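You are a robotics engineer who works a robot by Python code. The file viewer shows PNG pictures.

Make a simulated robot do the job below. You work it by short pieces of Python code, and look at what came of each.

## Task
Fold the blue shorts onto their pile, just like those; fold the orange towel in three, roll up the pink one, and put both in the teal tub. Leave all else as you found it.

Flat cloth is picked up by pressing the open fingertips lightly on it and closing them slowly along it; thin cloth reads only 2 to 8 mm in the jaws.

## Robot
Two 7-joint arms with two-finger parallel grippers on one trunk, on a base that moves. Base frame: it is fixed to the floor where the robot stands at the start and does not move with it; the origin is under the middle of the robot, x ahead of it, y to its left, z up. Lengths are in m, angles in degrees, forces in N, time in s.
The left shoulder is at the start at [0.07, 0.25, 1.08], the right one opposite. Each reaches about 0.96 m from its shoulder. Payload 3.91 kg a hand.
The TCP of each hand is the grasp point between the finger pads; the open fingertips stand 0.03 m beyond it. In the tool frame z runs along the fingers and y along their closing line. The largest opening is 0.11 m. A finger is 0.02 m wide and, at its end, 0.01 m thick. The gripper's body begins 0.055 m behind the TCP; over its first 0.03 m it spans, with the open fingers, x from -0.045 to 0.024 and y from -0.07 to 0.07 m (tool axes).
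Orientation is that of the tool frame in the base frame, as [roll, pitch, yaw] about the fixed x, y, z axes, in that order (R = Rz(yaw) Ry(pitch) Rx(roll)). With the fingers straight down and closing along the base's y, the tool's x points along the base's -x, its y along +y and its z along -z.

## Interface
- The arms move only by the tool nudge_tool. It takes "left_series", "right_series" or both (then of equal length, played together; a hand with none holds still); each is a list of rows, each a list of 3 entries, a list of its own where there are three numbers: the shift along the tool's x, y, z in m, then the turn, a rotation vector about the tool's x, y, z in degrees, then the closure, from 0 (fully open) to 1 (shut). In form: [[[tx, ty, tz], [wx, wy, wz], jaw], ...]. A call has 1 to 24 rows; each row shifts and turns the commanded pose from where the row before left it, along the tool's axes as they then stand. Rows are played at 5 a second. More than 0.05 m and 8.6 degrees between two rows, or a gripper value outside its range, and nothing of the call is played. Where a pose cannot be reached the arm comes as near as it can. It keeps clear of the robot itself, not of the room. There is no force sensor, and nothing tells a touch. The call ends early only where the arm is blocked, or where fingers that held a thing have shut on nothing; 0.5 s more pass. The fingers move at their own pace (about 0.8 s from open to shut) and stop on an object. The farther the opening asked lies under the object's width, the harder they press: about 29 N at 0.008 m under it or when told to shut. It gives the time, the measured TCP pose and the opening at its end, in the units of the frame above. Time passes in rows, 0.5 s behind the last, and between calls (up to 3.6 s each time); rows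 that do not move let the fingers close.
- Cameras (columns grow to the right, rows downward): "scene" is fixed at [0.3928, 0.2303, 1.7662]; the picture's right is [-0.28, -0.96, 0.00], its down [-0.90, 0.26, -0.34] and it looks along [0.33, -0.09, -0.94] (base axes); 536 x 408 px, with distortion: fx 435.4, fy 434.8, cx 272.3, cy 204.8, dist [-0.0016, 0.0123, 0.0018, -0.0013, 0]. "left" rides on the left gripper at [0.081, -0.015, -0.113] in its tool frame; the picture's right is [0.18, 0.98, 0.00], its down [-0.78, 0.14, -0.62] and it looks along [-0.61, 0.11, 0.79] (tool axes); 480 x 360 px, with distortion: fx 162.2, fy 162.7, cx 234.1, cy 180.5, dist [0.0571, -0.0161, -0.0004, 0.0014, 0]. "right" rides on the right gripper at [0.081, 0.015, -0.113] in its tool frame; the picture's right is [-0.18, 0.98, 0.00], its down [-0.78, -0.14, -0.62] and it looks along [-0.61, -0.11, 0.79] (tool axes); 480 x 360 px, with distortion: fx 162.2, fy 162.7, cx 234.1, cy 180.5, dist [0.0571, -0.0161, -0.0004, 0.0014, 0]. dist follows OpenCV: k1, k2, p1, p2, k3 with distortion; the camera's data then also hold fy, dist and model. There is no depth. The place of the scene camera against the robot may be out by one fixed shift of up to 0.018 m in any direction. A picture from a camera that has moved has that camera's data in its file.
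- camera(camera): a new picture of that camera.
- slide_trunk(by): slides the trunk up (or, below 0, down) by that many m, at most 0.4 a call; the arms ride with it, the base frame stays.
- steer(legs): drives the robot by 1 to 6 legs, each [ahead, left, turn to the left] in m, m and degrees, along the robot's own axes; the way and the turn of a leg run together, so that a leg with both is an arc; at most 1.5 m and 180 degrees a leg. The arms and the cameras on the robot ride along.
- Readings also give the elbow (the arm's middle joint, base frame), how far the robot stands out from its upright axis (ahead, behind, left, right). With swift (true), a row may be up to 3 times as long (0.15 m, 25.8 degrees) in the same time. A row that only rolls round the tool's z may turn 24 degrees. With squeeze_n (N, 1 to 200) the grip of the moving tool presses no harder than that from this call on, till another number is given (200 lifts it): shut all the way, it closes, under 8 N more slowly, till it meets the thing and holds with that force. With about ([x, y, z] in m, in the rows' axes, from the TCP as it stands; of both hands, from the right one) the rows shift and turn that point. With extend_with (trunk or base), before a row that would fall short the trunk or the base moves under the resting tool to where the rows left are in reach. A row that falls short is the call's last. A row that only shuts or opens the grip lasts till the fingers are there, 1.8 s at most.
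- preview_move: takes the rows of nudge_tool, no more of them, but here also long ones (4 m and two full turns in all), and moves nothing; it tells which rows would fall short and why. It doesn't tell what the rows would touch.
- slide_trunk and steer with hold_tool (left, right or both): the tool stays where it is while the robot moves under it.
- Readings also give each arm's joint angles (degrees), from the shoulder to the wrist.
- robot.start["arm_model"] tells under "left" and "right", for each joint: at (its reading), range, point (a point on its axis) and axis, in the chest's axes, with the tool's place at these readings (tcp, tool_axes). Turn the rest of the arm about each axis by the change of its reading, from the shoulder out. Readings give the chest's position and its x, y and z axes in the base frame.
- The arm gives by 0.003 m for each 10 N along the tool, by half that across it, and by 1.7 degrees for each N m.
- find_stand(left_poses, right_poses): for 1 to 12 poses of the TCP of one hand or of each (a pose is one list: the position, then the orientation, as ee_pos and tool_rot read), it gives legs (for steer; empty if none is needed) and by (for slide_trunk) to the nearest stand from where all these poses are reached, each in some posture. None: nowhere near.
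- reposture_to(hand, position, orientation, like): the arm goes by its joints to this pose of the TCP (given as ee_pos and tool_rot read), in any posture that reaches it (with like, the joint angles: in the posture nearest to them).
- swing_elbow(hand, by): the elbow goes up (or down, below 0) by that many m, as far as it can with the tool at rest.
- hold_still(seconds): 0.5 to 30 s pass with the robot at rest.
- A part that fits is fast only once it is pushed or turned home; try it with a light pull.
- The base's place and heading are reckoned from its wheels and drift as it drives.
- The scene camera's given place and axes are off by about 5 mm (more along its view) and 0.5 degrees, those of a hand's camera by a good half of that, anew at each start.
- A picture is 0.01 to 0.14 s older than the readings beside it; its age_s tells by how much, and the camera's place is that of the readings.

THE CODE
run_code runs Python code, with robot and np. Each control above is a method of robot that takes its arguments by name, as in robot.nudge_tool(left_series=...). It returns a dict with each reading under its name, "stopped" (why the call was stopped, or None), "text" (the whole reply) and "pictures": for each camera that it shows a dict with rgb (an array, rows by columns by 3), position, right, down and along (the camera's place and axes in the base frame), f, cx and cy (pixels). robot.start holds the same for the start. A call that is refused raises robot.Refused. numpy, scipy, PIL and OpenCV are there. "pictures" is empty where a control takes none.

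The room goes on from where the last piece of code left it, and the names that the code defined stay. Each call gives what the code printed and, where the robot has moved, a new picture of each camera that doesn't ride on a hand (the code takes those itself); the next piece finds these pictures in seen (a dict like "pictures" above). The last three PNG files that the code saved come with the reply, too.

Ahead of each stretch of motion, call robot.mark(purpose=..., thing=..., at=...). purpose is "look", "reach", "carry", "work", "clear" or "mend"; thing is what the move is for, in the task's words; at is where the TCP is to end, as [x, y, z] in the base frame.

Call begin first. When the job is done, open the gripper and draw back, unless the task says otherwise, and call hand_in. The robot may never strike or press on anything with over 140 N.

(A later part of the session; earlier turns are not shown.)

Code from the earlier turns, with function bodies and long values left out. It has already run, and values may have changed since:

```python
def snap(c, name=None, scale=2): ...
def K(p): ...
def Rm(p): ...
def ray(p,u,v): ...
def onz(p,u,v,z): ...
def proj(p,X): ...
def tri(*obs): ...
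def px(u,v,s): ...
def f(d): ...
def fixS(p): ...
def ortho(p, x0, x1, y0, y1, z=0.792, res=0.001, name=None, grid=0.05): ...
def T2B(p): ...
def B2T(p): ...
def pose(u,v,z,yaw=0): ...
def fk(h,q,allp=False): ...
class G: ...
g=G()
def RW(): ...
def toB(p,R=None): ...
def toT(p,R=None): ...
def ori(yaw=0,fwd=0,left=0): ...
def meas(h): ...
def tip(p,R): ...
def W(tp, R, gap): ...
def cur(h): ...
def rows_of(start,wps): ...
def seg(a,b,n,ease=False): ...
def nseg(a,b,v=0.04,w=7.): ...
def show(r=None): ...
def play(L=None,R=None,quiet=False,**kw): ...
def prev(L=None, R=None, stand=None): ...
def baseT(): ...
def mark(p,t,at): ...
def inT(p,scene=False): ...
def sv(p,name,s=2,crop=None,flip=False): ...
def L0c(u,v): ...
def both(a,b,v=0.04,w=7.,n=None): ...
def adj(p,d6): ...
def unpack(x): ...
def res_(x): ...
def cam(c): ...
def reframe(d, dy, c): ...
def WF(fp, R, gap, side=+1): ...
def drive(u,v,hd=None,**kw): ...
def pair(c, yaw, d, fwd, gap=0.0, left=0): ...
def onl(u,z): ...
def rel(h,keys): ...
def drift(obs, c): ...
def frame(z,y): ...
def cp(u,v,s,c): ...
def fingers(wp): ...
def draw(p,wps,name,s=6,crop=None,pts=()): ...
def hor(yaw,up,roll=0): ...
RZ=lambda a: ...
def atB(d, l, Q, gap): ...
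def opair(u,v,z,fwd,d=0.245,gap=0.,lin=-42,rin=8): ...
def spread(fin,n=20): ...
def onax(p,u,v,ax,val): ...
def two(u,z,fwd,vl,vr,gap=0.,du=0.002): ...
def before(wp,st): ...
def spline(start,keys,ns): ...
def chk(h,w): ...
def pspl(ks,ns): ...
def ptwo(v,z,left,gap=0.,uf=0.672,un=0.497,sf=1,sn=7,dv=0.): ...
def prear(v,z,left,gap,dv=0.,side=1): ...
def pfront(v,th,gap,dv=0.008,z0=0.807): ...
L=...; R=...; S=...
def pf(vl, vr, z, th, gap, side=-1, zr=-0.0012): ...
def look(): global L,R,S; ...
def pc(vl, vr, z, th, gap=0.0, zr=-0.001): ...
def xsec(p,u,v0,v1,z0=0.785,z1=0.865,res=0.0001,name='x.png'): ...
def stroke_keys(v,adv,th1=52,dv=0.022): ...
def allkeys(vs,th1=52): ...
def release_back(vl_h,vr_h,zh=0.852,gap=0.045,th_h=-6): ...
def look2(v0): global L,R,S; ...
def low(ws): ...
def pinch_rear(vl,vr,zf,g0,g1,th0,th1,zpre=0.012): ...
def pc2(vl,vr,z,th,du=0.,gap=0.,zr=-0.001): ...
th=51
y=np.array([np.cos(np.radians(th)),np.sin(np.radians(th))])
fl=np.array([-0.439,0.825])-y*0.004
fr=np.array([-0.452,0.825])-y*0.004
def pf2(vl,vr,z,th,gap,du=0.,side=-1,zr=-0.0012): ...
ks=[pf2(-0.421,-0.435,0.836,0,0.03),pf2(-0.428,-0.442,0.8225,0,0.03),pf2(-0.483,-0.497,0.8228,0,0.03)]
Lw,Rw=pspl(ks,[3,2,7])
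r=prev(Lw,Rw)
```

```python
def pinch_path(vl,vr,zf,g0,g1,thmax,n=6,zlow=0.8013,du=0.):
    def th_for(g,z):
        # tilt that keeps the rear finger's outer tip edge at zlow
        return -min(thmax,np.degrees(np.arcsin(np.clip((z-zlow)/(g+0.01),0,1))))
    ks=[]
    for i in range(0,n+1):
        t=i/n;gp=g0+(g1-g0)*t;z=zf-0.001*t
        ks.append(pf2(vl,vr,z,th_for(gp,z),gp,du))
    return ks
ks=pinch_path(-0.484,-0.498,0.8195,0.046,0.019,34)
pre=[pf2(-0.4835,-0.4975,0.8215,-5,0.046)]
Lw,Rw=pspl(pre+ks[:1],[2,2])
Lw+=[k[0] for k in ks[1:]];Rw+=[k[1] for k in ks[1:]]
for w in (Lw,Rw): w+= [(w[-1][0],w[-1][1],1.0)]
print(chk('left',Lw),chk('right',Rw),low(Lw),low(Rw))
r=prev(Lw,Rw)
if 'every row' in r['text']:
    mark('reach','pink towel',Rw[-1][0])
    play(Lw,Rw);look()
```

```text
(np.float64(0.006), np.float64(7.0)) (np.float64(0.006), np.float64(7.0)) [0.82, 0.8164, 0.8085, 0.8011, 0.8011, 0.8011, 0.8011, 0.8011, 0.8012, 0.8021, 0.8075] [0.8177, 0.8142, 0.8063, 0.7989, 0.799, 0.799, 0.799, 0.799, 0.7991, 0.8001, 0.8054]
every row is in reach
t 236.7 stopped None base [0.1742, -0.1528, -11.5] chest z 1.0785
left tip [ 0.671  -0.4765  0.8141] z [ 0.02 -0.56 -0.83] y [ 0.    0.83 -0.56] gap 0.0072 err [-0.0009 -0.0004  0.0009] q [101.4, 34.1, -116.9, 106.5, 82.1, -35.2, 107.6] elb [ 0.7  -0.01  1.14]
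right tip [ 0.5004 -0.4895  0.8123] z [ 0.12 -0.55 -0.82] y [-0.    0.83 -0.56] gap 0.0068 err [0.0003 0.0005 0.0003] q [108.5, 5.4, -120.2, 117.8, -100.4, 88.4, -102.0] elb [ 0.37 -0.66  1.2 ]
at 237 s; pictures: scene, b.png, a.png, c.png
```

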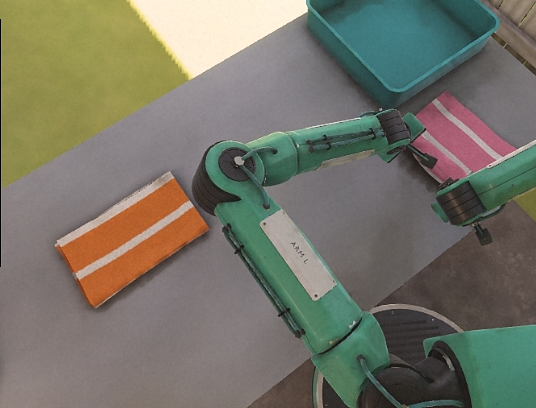

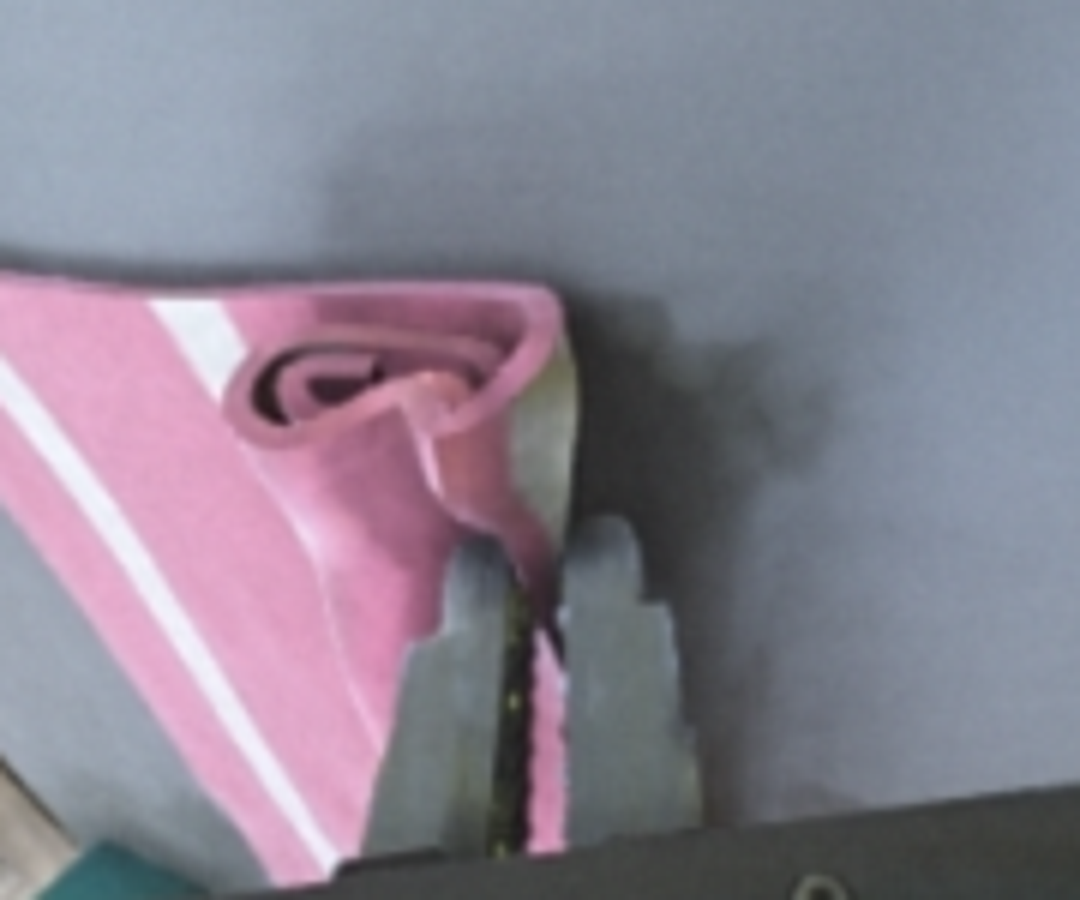

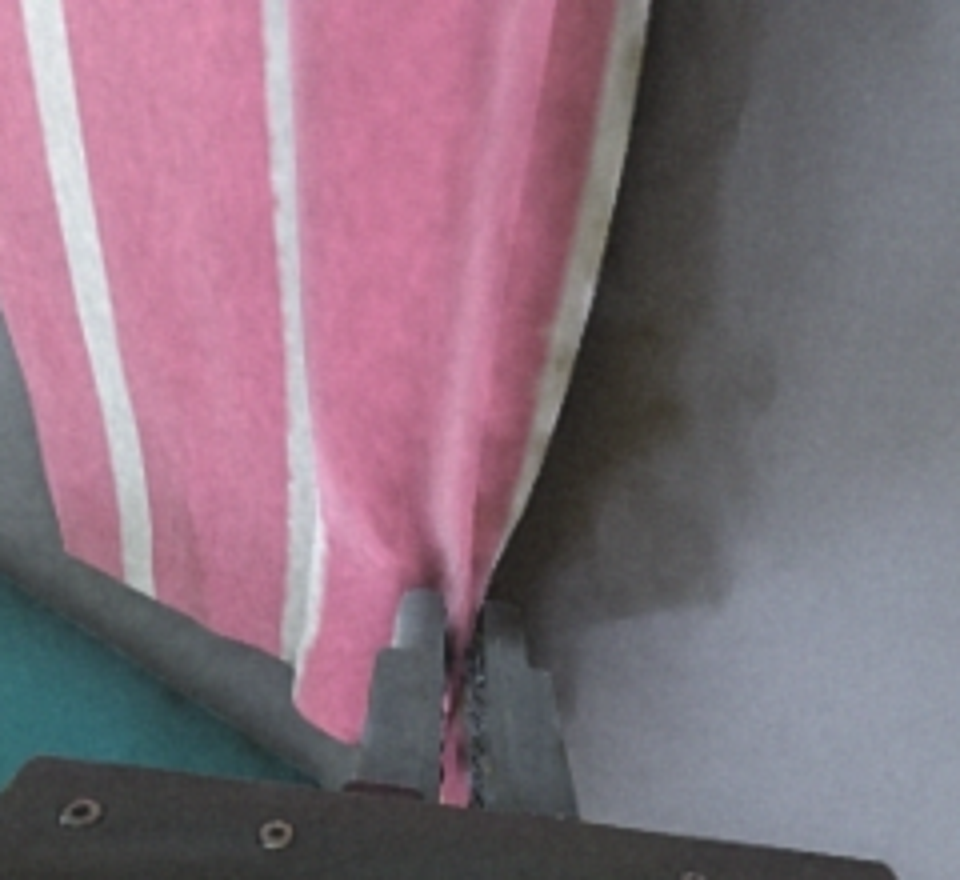

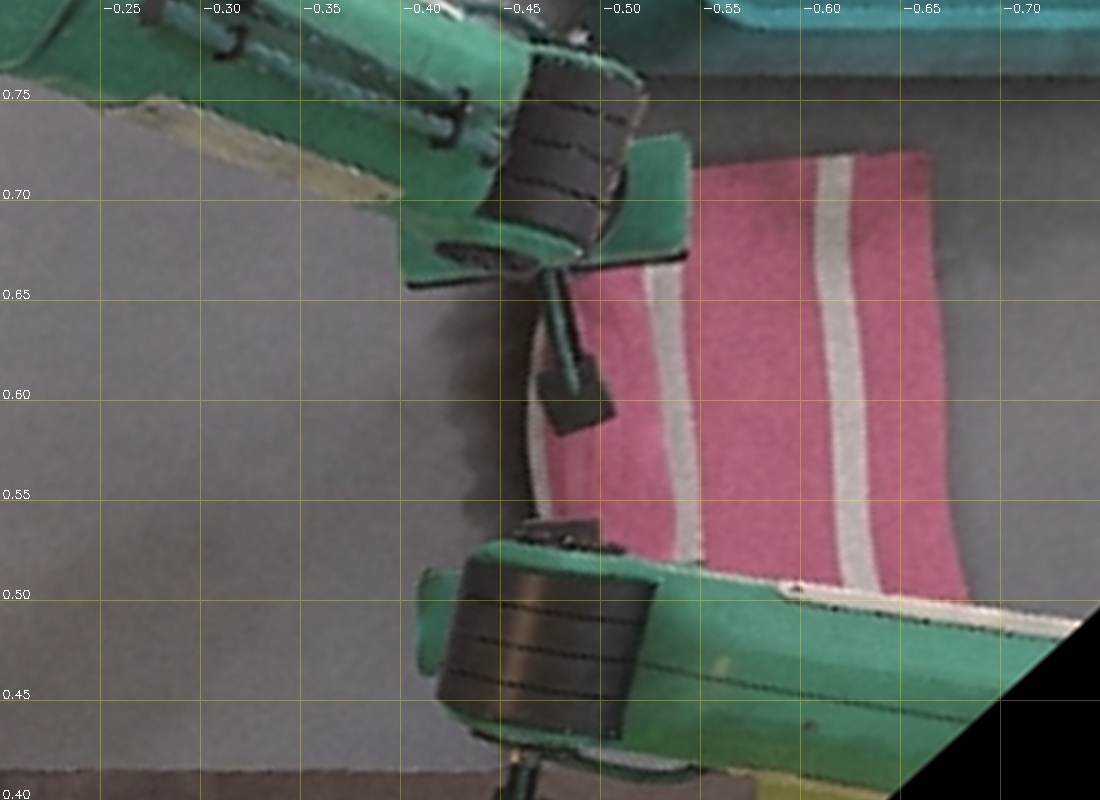

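```python
d=0.013
ks=[pc2(-0.41+d,-0.41,0.817,-32),pc2(-0.357+d,-0.357,0.822,-26),pc2(-0.375+d,-0.375,0.840,-10,-0.001),pc2(-0.408+d,-0.408,0.850,14,-0.003),pc2(-0.442+d,-0.442,0.842,36,-0.005),pc2(-0.457+d,-0.457,0.829,50,-0.006)]
Lw,Rw=pspl(ks,[3,3,2,3,3,2])
print(chk('left',Lw),chk('right',Rw))
r=prev(Lw,Rw)
if 'every row' in r['text']:
    mark('work','pink towel',Rw[-1][0])
    play(Lw,Rw);look()
```

```text
(np.float64(0.029), np.float64(8.0)) (np.float64(0.029), np.float64(8.0))
every row is in reach
t 240.6 stopped None base [0.1743, -0.1528, -11.5] chest z 1.0786
left tip [ 0.6647 -0.4456  0.8288] z [ 0.02  0.77 -0.64] y [0.   0.64 0.77] gap 0.0061 err [-0.0013 -0.0016 -0.0002] q [99.5, -7.9, -129.4, 57.4, 117.1, -112.5, 84.1] elb [ 0.61 -0.28  1.13]
right tip [ 0.4939 -0.4578  0.828 ] z [ 0.12  0.76 -0.64] y [-0.    0.64  0.77] gap 0.0053 err [-0.0001 -0.0008 -0.    ] q [75.2, 45.8, -88.8, 113.3, -61.5, 52.5, -155.8] elb [ 0.16 -0.83  1.  ]
at 241 s; pictures: scene, b.png, a.png, c.png
```

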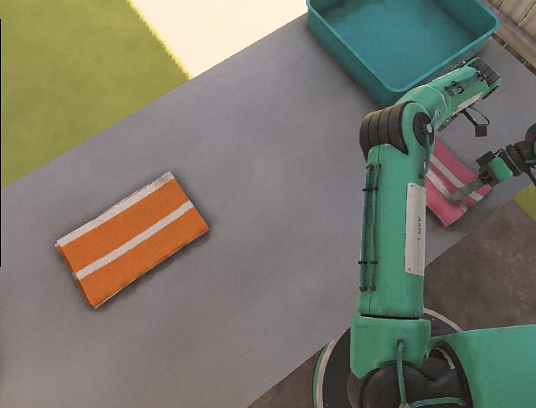

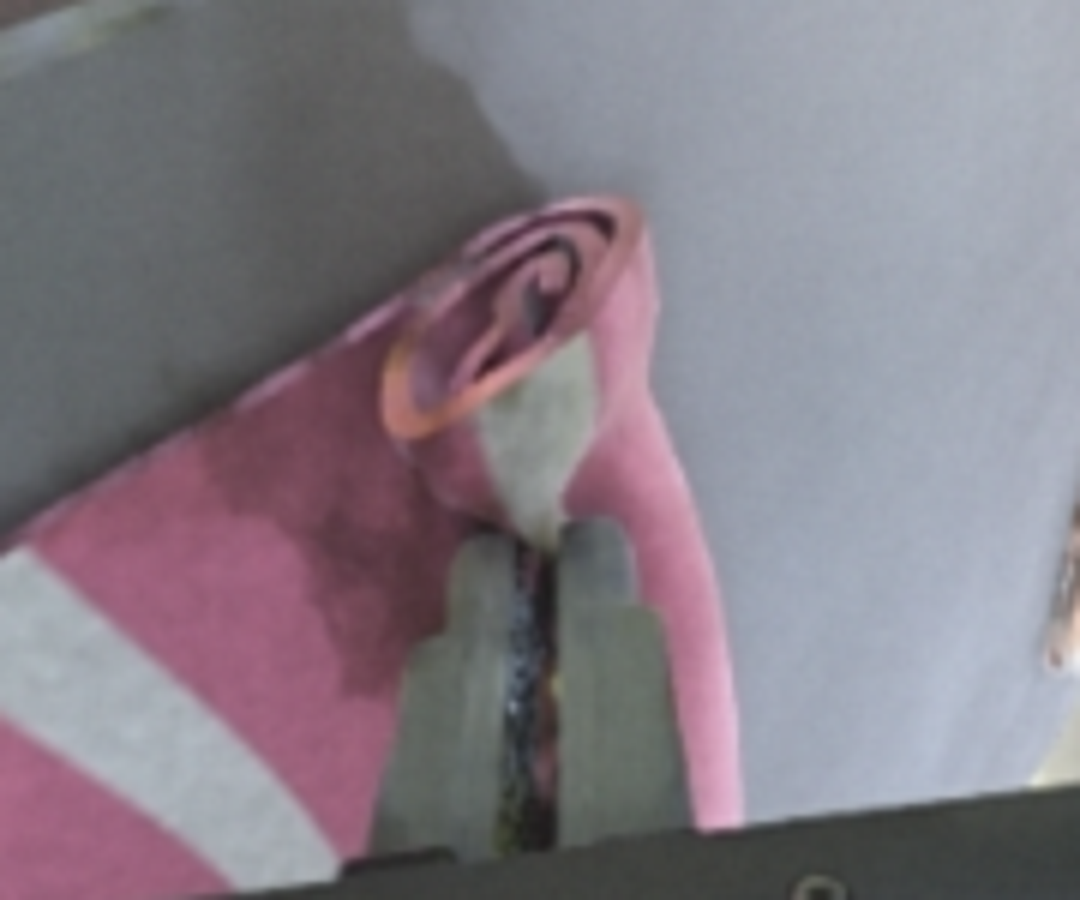

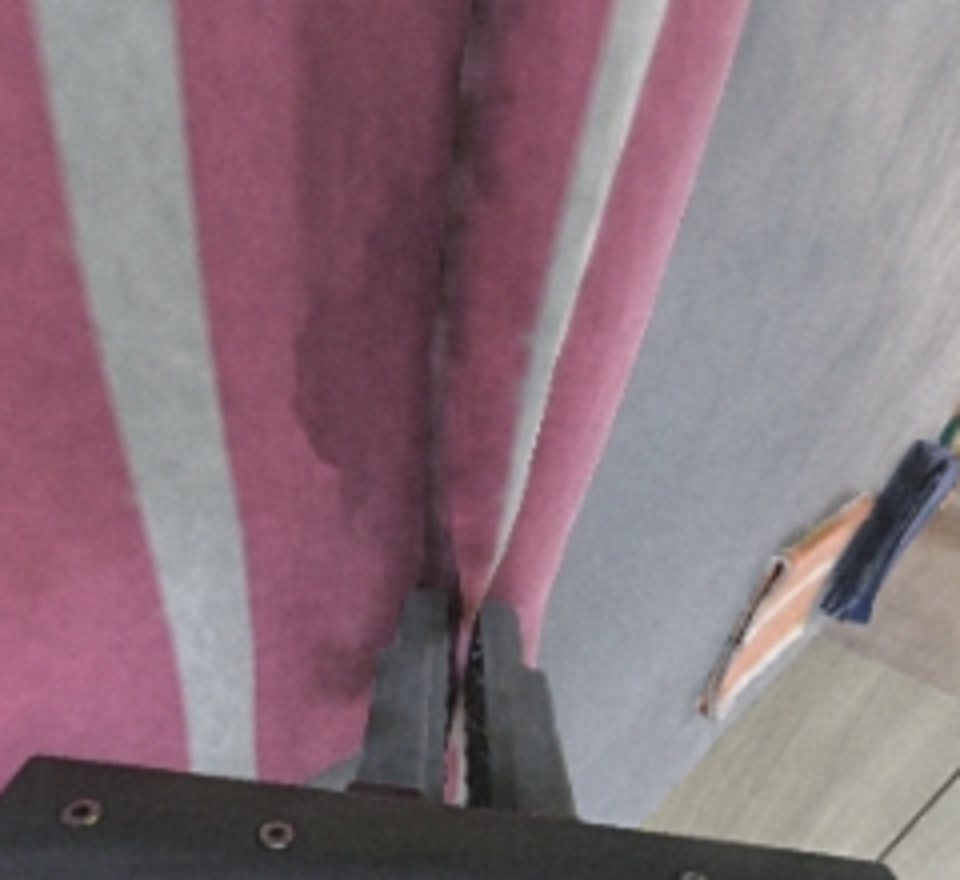

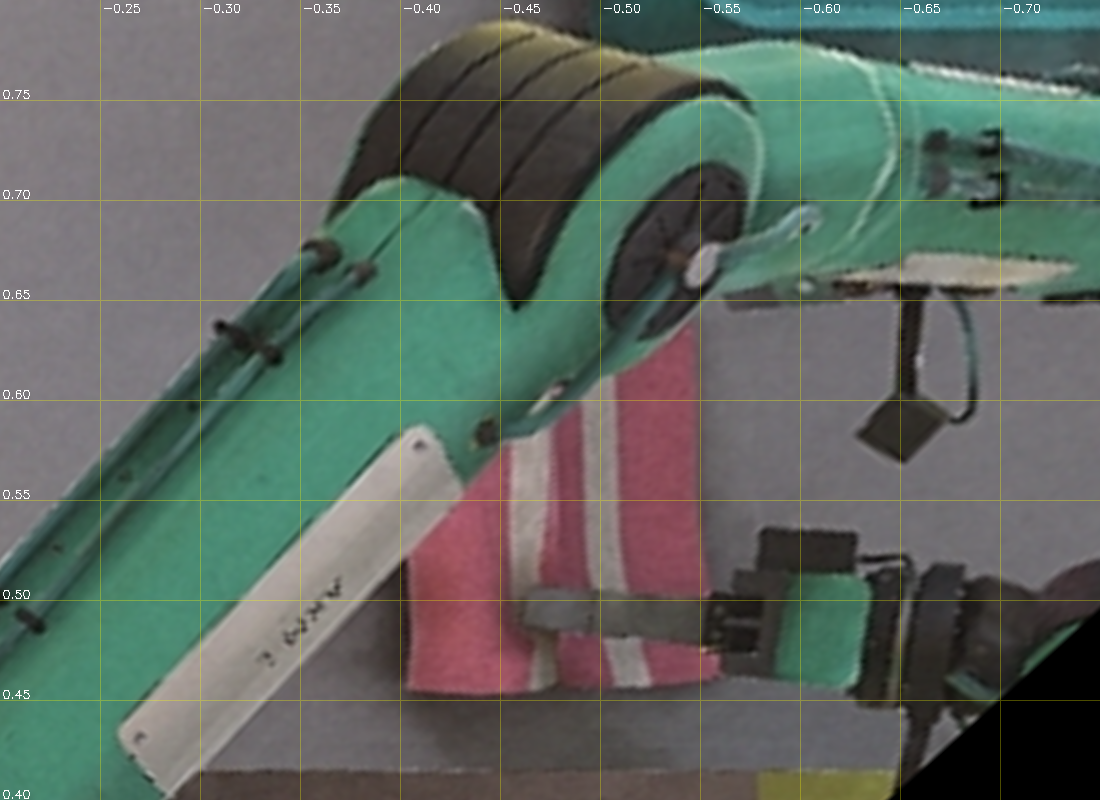

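```python
th=50;y=np.array([np.cos(np.radians(th)),np.sin(np.radians(th))])
fl=np.array([-0.444,0.829])-y*0.003;fr=np.array([-0.457,0.829])-y*0.003
ks=[pf2(fl[0]-0.002,fr[0]-0.002,fl[1]-0.006,th,0.02,-0.006),pf2(fl[0]-0.018,fr[0]-0.018,fl[1]+0.002,th-6,0.028,-0.006),pf2(fl[0]-0.018,fr[0]-0.018,0.852,th-27,0.038,-0.004),pf2(-0.432,-0.443,0.858,-8,0.05,0.)]
Lw,Rw=pspl(ks,[2,2,3,4])
print(chk('left',Lw),chk('right',Rw))
r=prev(Lw,Rw)
def look3(v0,z=0.815):
    global S,L,R
    S=cam('scene');L=cam('left');R=cam('right')
    ortho(L,0.55,0.75,v0-0.16,v0+0.06,z=z,res=0.00025,name='a.png')
    ortho(R,0.42,0.6,v0-0.16,v0+0.06,z=z,res=0.00025,name='b.png')
    ortho(S,0.4,0.8,-0.75,-0.2,z=z,res=0.0005,name='c.png')
if 'every row' in r['text']:
    mark('reach','pink towel',Rw[-1][0])
    play(Lw,Rw);look3(-0.41)
```

```text
(np.float64(0.016), np.float64(7.8)) (np.float64(0.017), np.float64(7.8))
every row is in reach
t 243.5 stopped None base [0.1742, -0.1529, -11.5] chest z 1.0784
left tip [ 0.6709 -0.409   0.8541] z [ 0.02 -0.14 -0.99] y [ 0.    0.99 -0.14] gap 0.0502 err [-0.0012 -0.0017 -0.0004] q [112.3, 30.2, -119.5, 104.8, 102.5, -60.7, 98.3] elb [ 0.69 -0.03  1.2 ]
right tip [ 0.5    -0.4195  0.8533] z [ 0.12 -0.14 -0.98] y [ 0.    0.99 -0.14] gap 0.0502 err [-0.     -0.0013 -0.    ] q [104.3, 15.0, -104.4, 119.9, -92.5, 79.8, -106.7] elb [ 0.34 -0.72  1.17]
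at 244 s; pictures: scene, a.png, b.png, c.png
```

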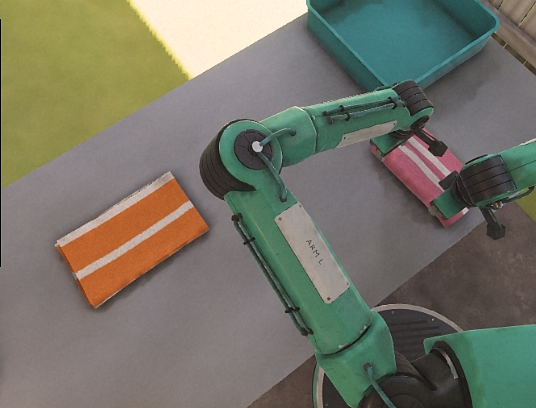

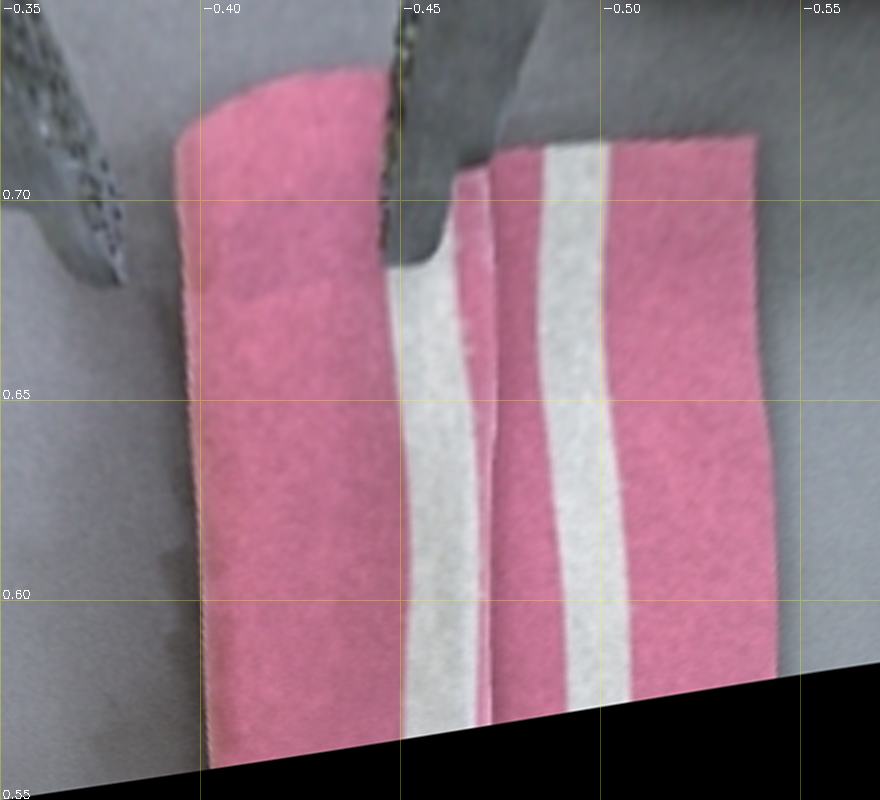

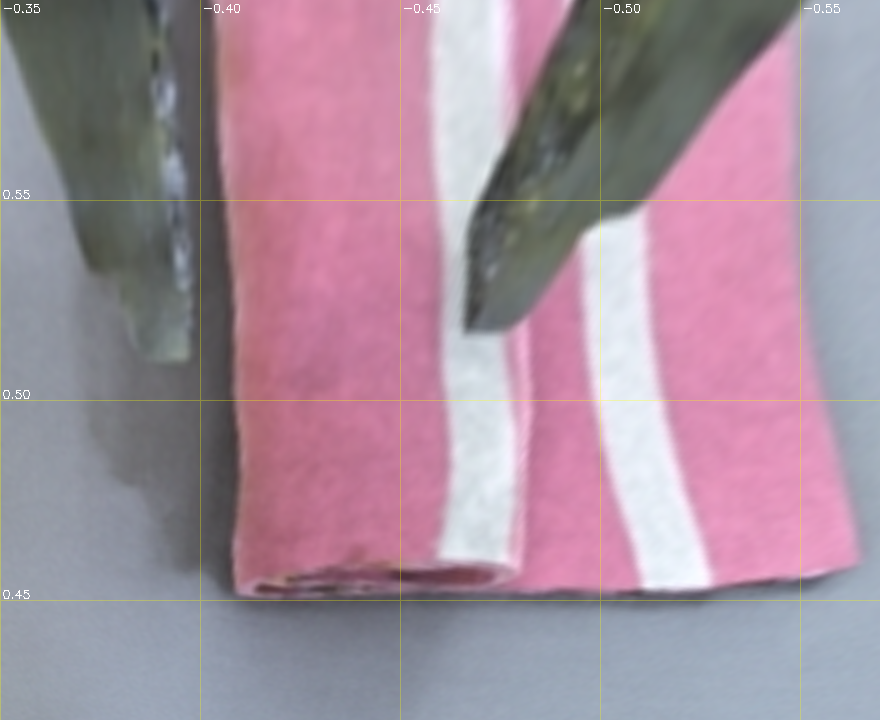

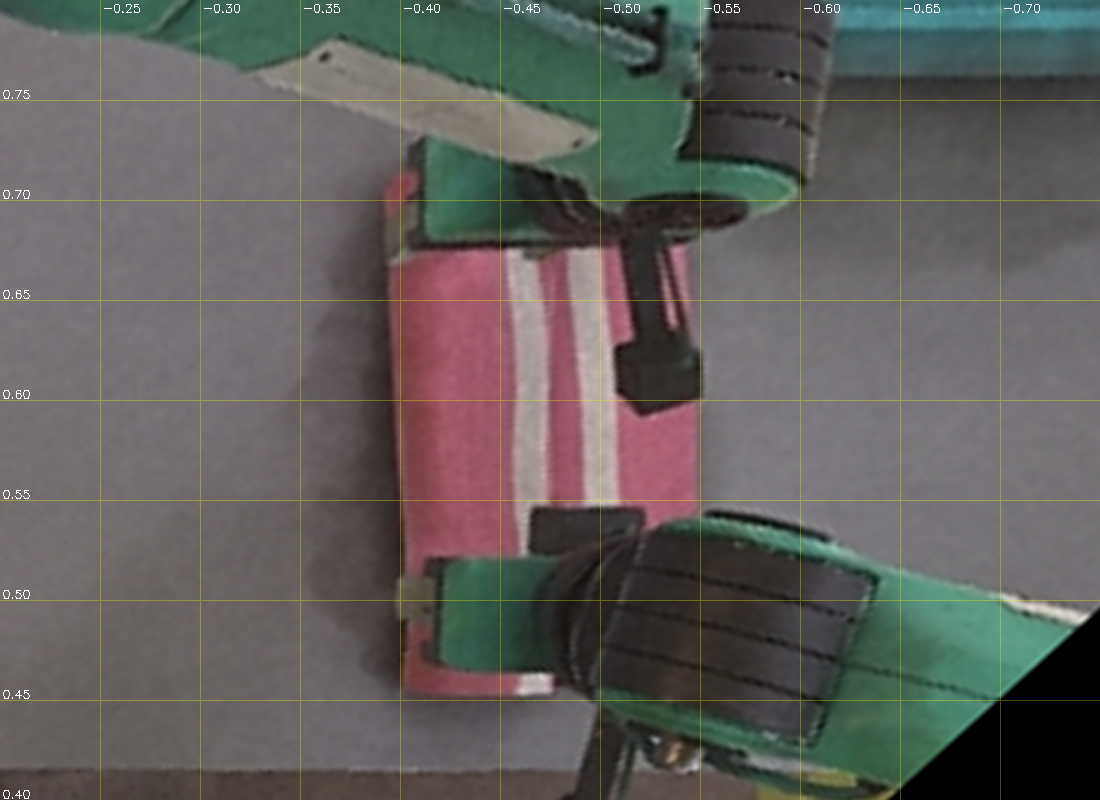

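```python
ks=pinch_path(-0.436,-0.448,0.8215,0.050,0.024,34)
pre=[pf2(-0.435,-0.447,0.836,-13,0.052)]
Lw,Rw=pspl(pre+ks[:1],[2,2])
Lw+=[k[0] for k in ks[1:]];Rw+=[k[1] for k in ks[1:]]
for w in (Lw,Rw):
    a=w[-1];w+= [(a[0],a[1],1-0.016/0.11),(a[0],a[1],1.0)]
print(chk('left',Lw),chk('right',Rw),low(Lw),low(Rw))
r=prev(Lw,Rw)
if 'every row' in r['text']:
    mark('reach','pink towel',Rw[-1][0])
    play(Lw,Rw);look()
```

```text
(np.float64(0.013), np.float64(3.7)) (np.float64(0.013), np.float64(3.7)) [0.8361, 0.8219, 0.8098, 0.8011, 0.8011, 0.8011, 0.8011, 0.8011, 0.8011, 0.8013, 0.8036, 0.8081] [0.8338, 0.8197, 0.8076, 0.799, 0.799, 0.799, 0.799, 0.799, 0.799, 0.7993, 0.8015, 0.806]
every row is in reach
t: 247.2
left_ee_pos: [0.7609, -0.1701, 0.8395]
left_tool_rot: [-145.9, 0.7, -160.7]
left_finger_gap: 0.0167
left_joint angles: [103.7, 40.8, -120.1, 112.6, 80.8, -33.6, 106.7]
left_elbow: [0.6419, 0.261, 1.1441]
right_ee_pos: [0.5995, -0.2372, 0.839]
right_tool_rot: [-145.8, 6.1, -157.1]
right_finger_gap: 0.0175
right_joint angles: [105.8, -0.7, -115.8, 115.6, -98.2, 92.8, -98.0]
right_elbow: [0.575, -0.466, 1.1801]
left joints allow a turn about the tool's z of: [280.0, -70.0]
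right joints allow a turn about the tool's z of: [270.0, -70.0]
trunk travel left (down, up): [-0.515, 0.425]
robot x, y, heading: [0.1743, -0.1528, -11.5]
stands out: [0.6, 0.29, 0.58, 0.32]
chest position: [0.1767, -0.151, 1.0794]
chest axes: [[0.9796, -0.2008, -0.0037], [0.2008, 0.9796, -0.0012], [0.0038, 0.0004, 1.0]]
stopped in row 11 (right hand): the held thing left the tool; the commanded pose is now the measured one
t 247.2 stopped stopped in row 11 (right hand): the held thing left the tool; the commanded pose is now the measured one base [0.1743, -0.1528, -11.5] chest z 1.0794
left tip [ 0.671  -0.4262  0.8147] z [ 0.01 -0.56 -0.83] y [ 0.    0.83 -0.56] gap 0.0167 err None q [103.7, 40.8, -120.1, 112.6, 80.8, -33.6, 106.7] elb [0.7  0.04 1.14]
right tip [ 0.5    -0.437   0.8143] z [ 0.13 -0.55 -0.82] y [ 0.    0.83 -0.56] gap 0.0175 err None q [105.8, -0.7, -115.8, 115.6, -98.2, 92.8, -98.0] elb [ 0.4  -0.63  1.18]
at 247 s; pictures: scene, b.png, a.png, c.png
```

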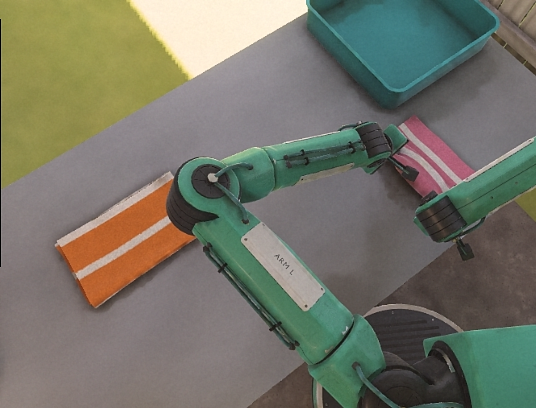

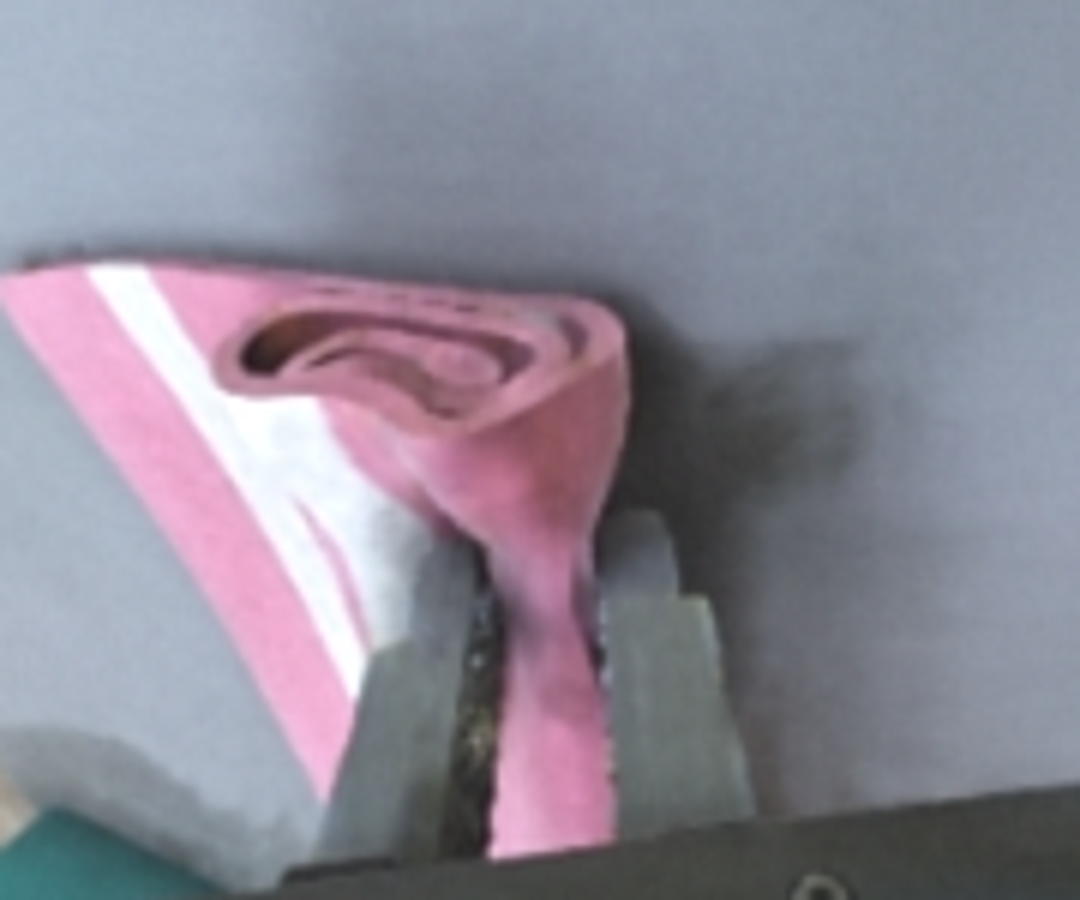

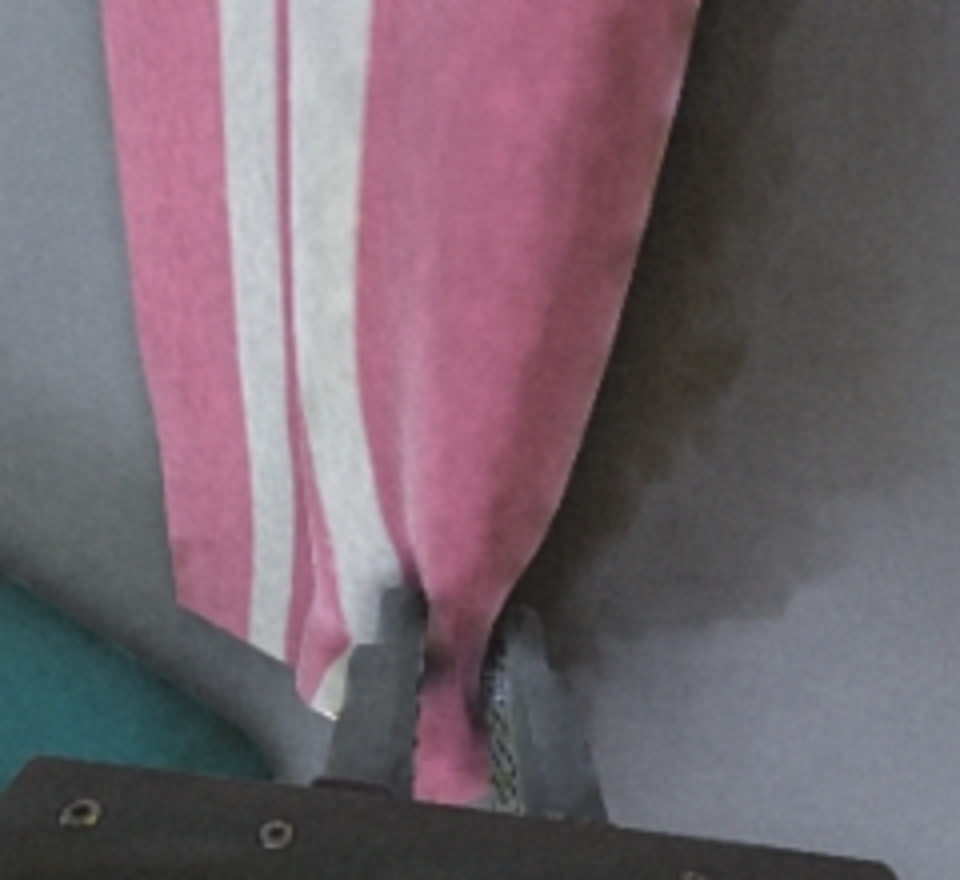

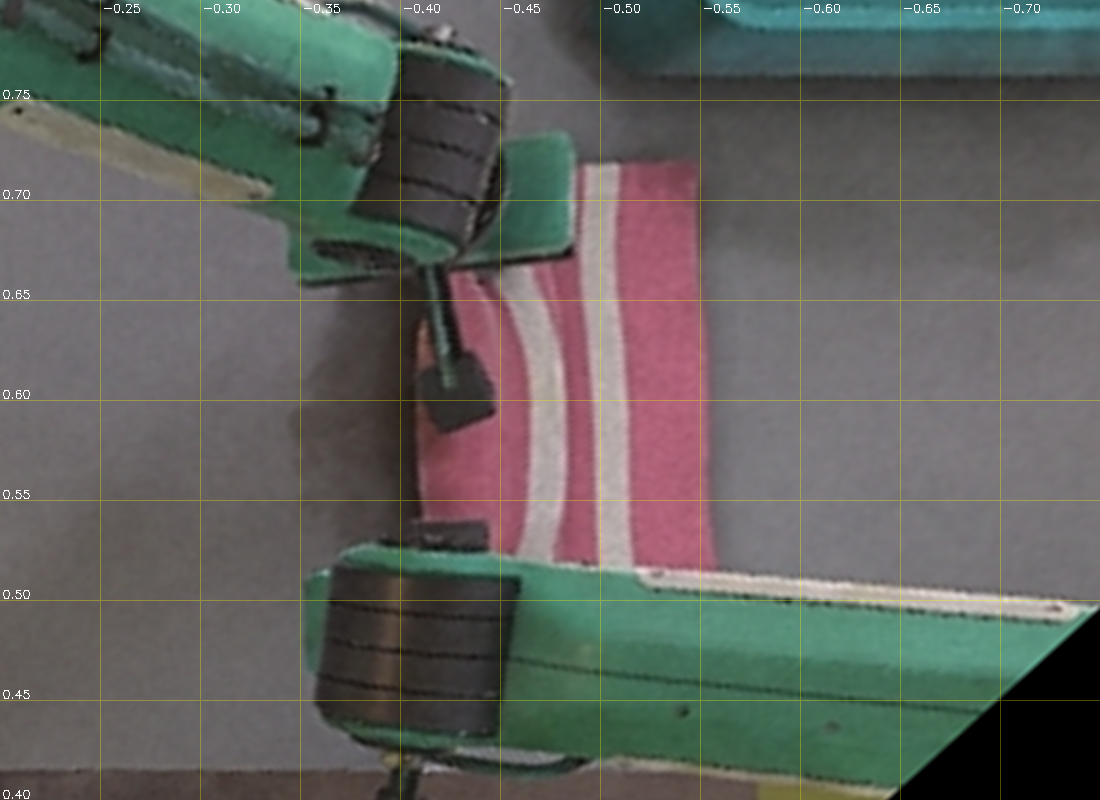

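```python
d=0.011
k=pc2(-0.4262,-0.437,0.815,-34)
mark('work','pink towel',k[1][0])
ok=play([k[0]],[k[1]])
gl,gr=g.st['left_finger_gap'],g.st['right_finger_gap']
if ok and min(gl,gr)>0.008:
    ks=[pc2(-0.366+d,-0.366,0.823,-25),pc2(-0.381+d,-0.381,0.839,-10),pc2(-0.413+d,-0.413,0.848,14,-0.001),pc2(-0.445+d,-0.445,0.840,36,-0.002),pc2(-0.458+d,-0.458,0.827,50,-0.002)]
    Lw,Rw=pspl(ks,[4,2,3,3,2])
    print(chk('left',Lw),chk('right',Rw))
    r=prev(Lw,Rw)
    if 'every row' in r['text']:
        mark('work','pink towel',Rw[-1][0])
        play(Lw,Rw)
look()
```

```text
t 248.1 stopped None base [0.1743, -0.1528, -11.5] chest z 1.0795
left tip [ 0.6711 -0.4262  0.8155] z [ 0.01 -0.56 -0.83] y [-0.    0.83 -0.56] gap 0.011 err [-0.0007  0.      0.0004] q [103.7, 40.9, -119.9, 112.5, 81.4, -33.7, 106.4] elb [0.7  0.04 1.14]
right tip [ 0.4999 -0.4375  0.8145] z [ 0.12 -0.55 -0.82] y [-0.    0.83 -0.56] gap 0.0118 err [-0.0001 -0.0005  0.0005] q [105.8, -0.7, -115.8, 115.4, -98.0, 92.8, -98.4] elb [ 0.4  -0.63  1.18]
(np.float64(0.023), np.float64(8.0)) (np.float64(0.023), np.float64(8.0))
every row is in reach
t 252.1 stopped None base [0.1742, -0.1528, -11.5] chest z 1.0791
left tip [ 0.6694 -0.449   0.8262] z [ 0.02  0.77 -0.64] y [0.   0.64 0.77] gap 0.0099 err [-0.0006 -0.002  -0.0008] q [99.6, -9.0, -131.4, 55.6, 118.2, -111.8, 82.6] elb [ 0.6  -0.29  1.13]
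right tip [ 0.4977 -0.4602  0.825 ] z [ 0.12  0.76 -0.64] y [-0.    0.64  0.76] gap 0.0103 err [-0.0003 -0.0022 -0.0009] q [73.2, 45.3, -86.6, 112.3, -62.7, 54.1, -155.6] elb [ 0.16 -0.83  0.99]
at 252 s; pictures: scene, b.png, a.png, c.png
```

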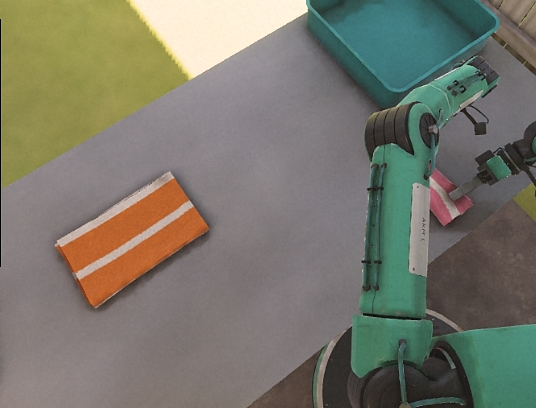

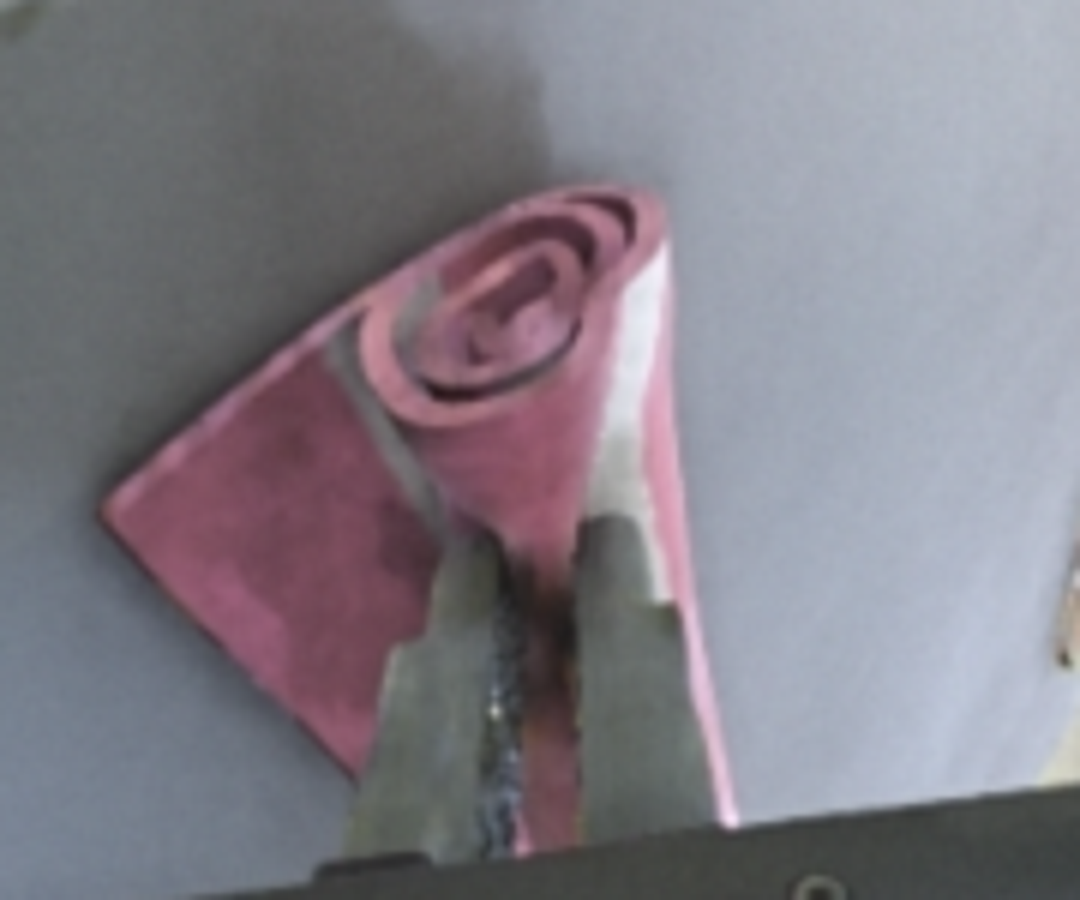

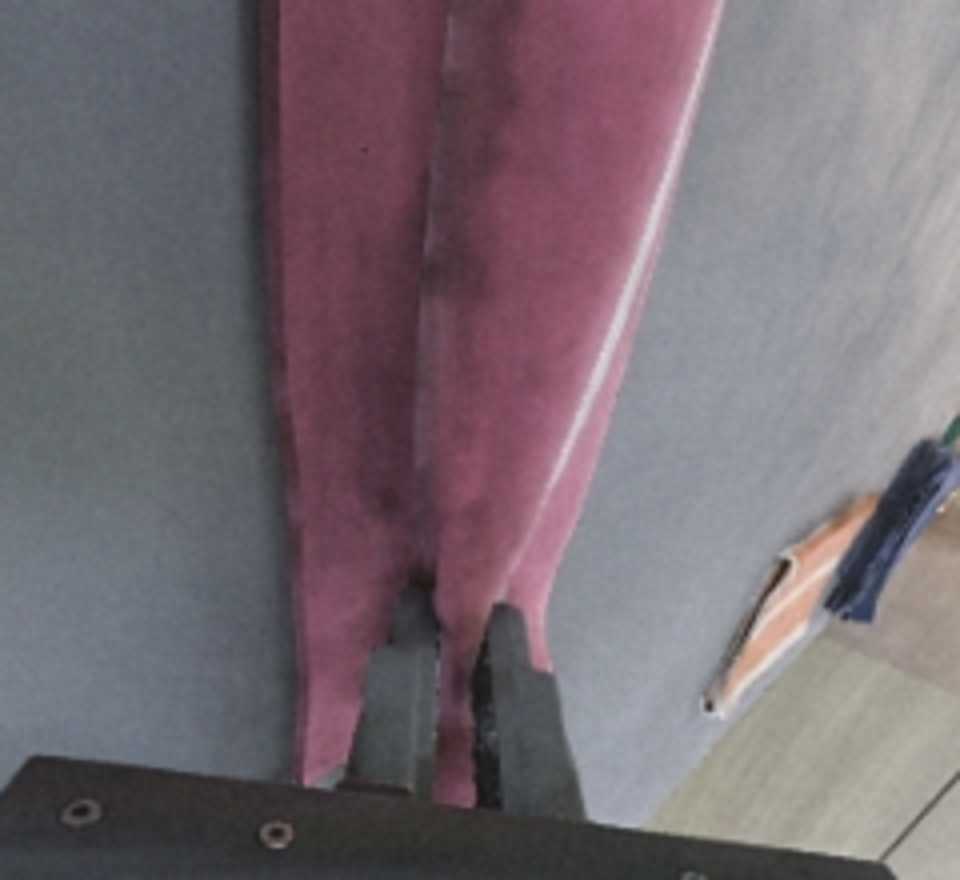

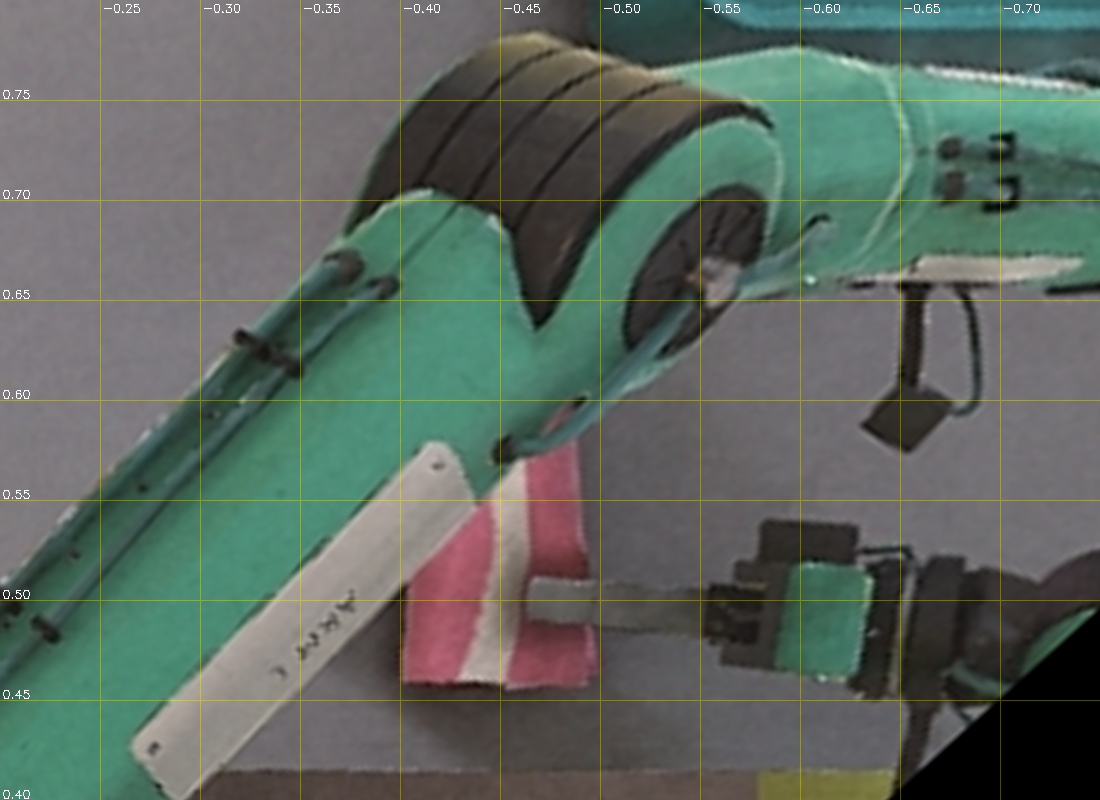

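```python
ortho(L,0.55,0.75,-0.56,-0.36,z=0.803,res=0.00025,name='a.png')
ortho(R,0.42,0.6,-0.56,-0.36,z=0.803,res=0.00025,name='b.png')
xsec(R,0.456,-0.51,-0.39,name='c.png')
```

```text
at 252 s; pictures: a.png, b.png, c.png
```

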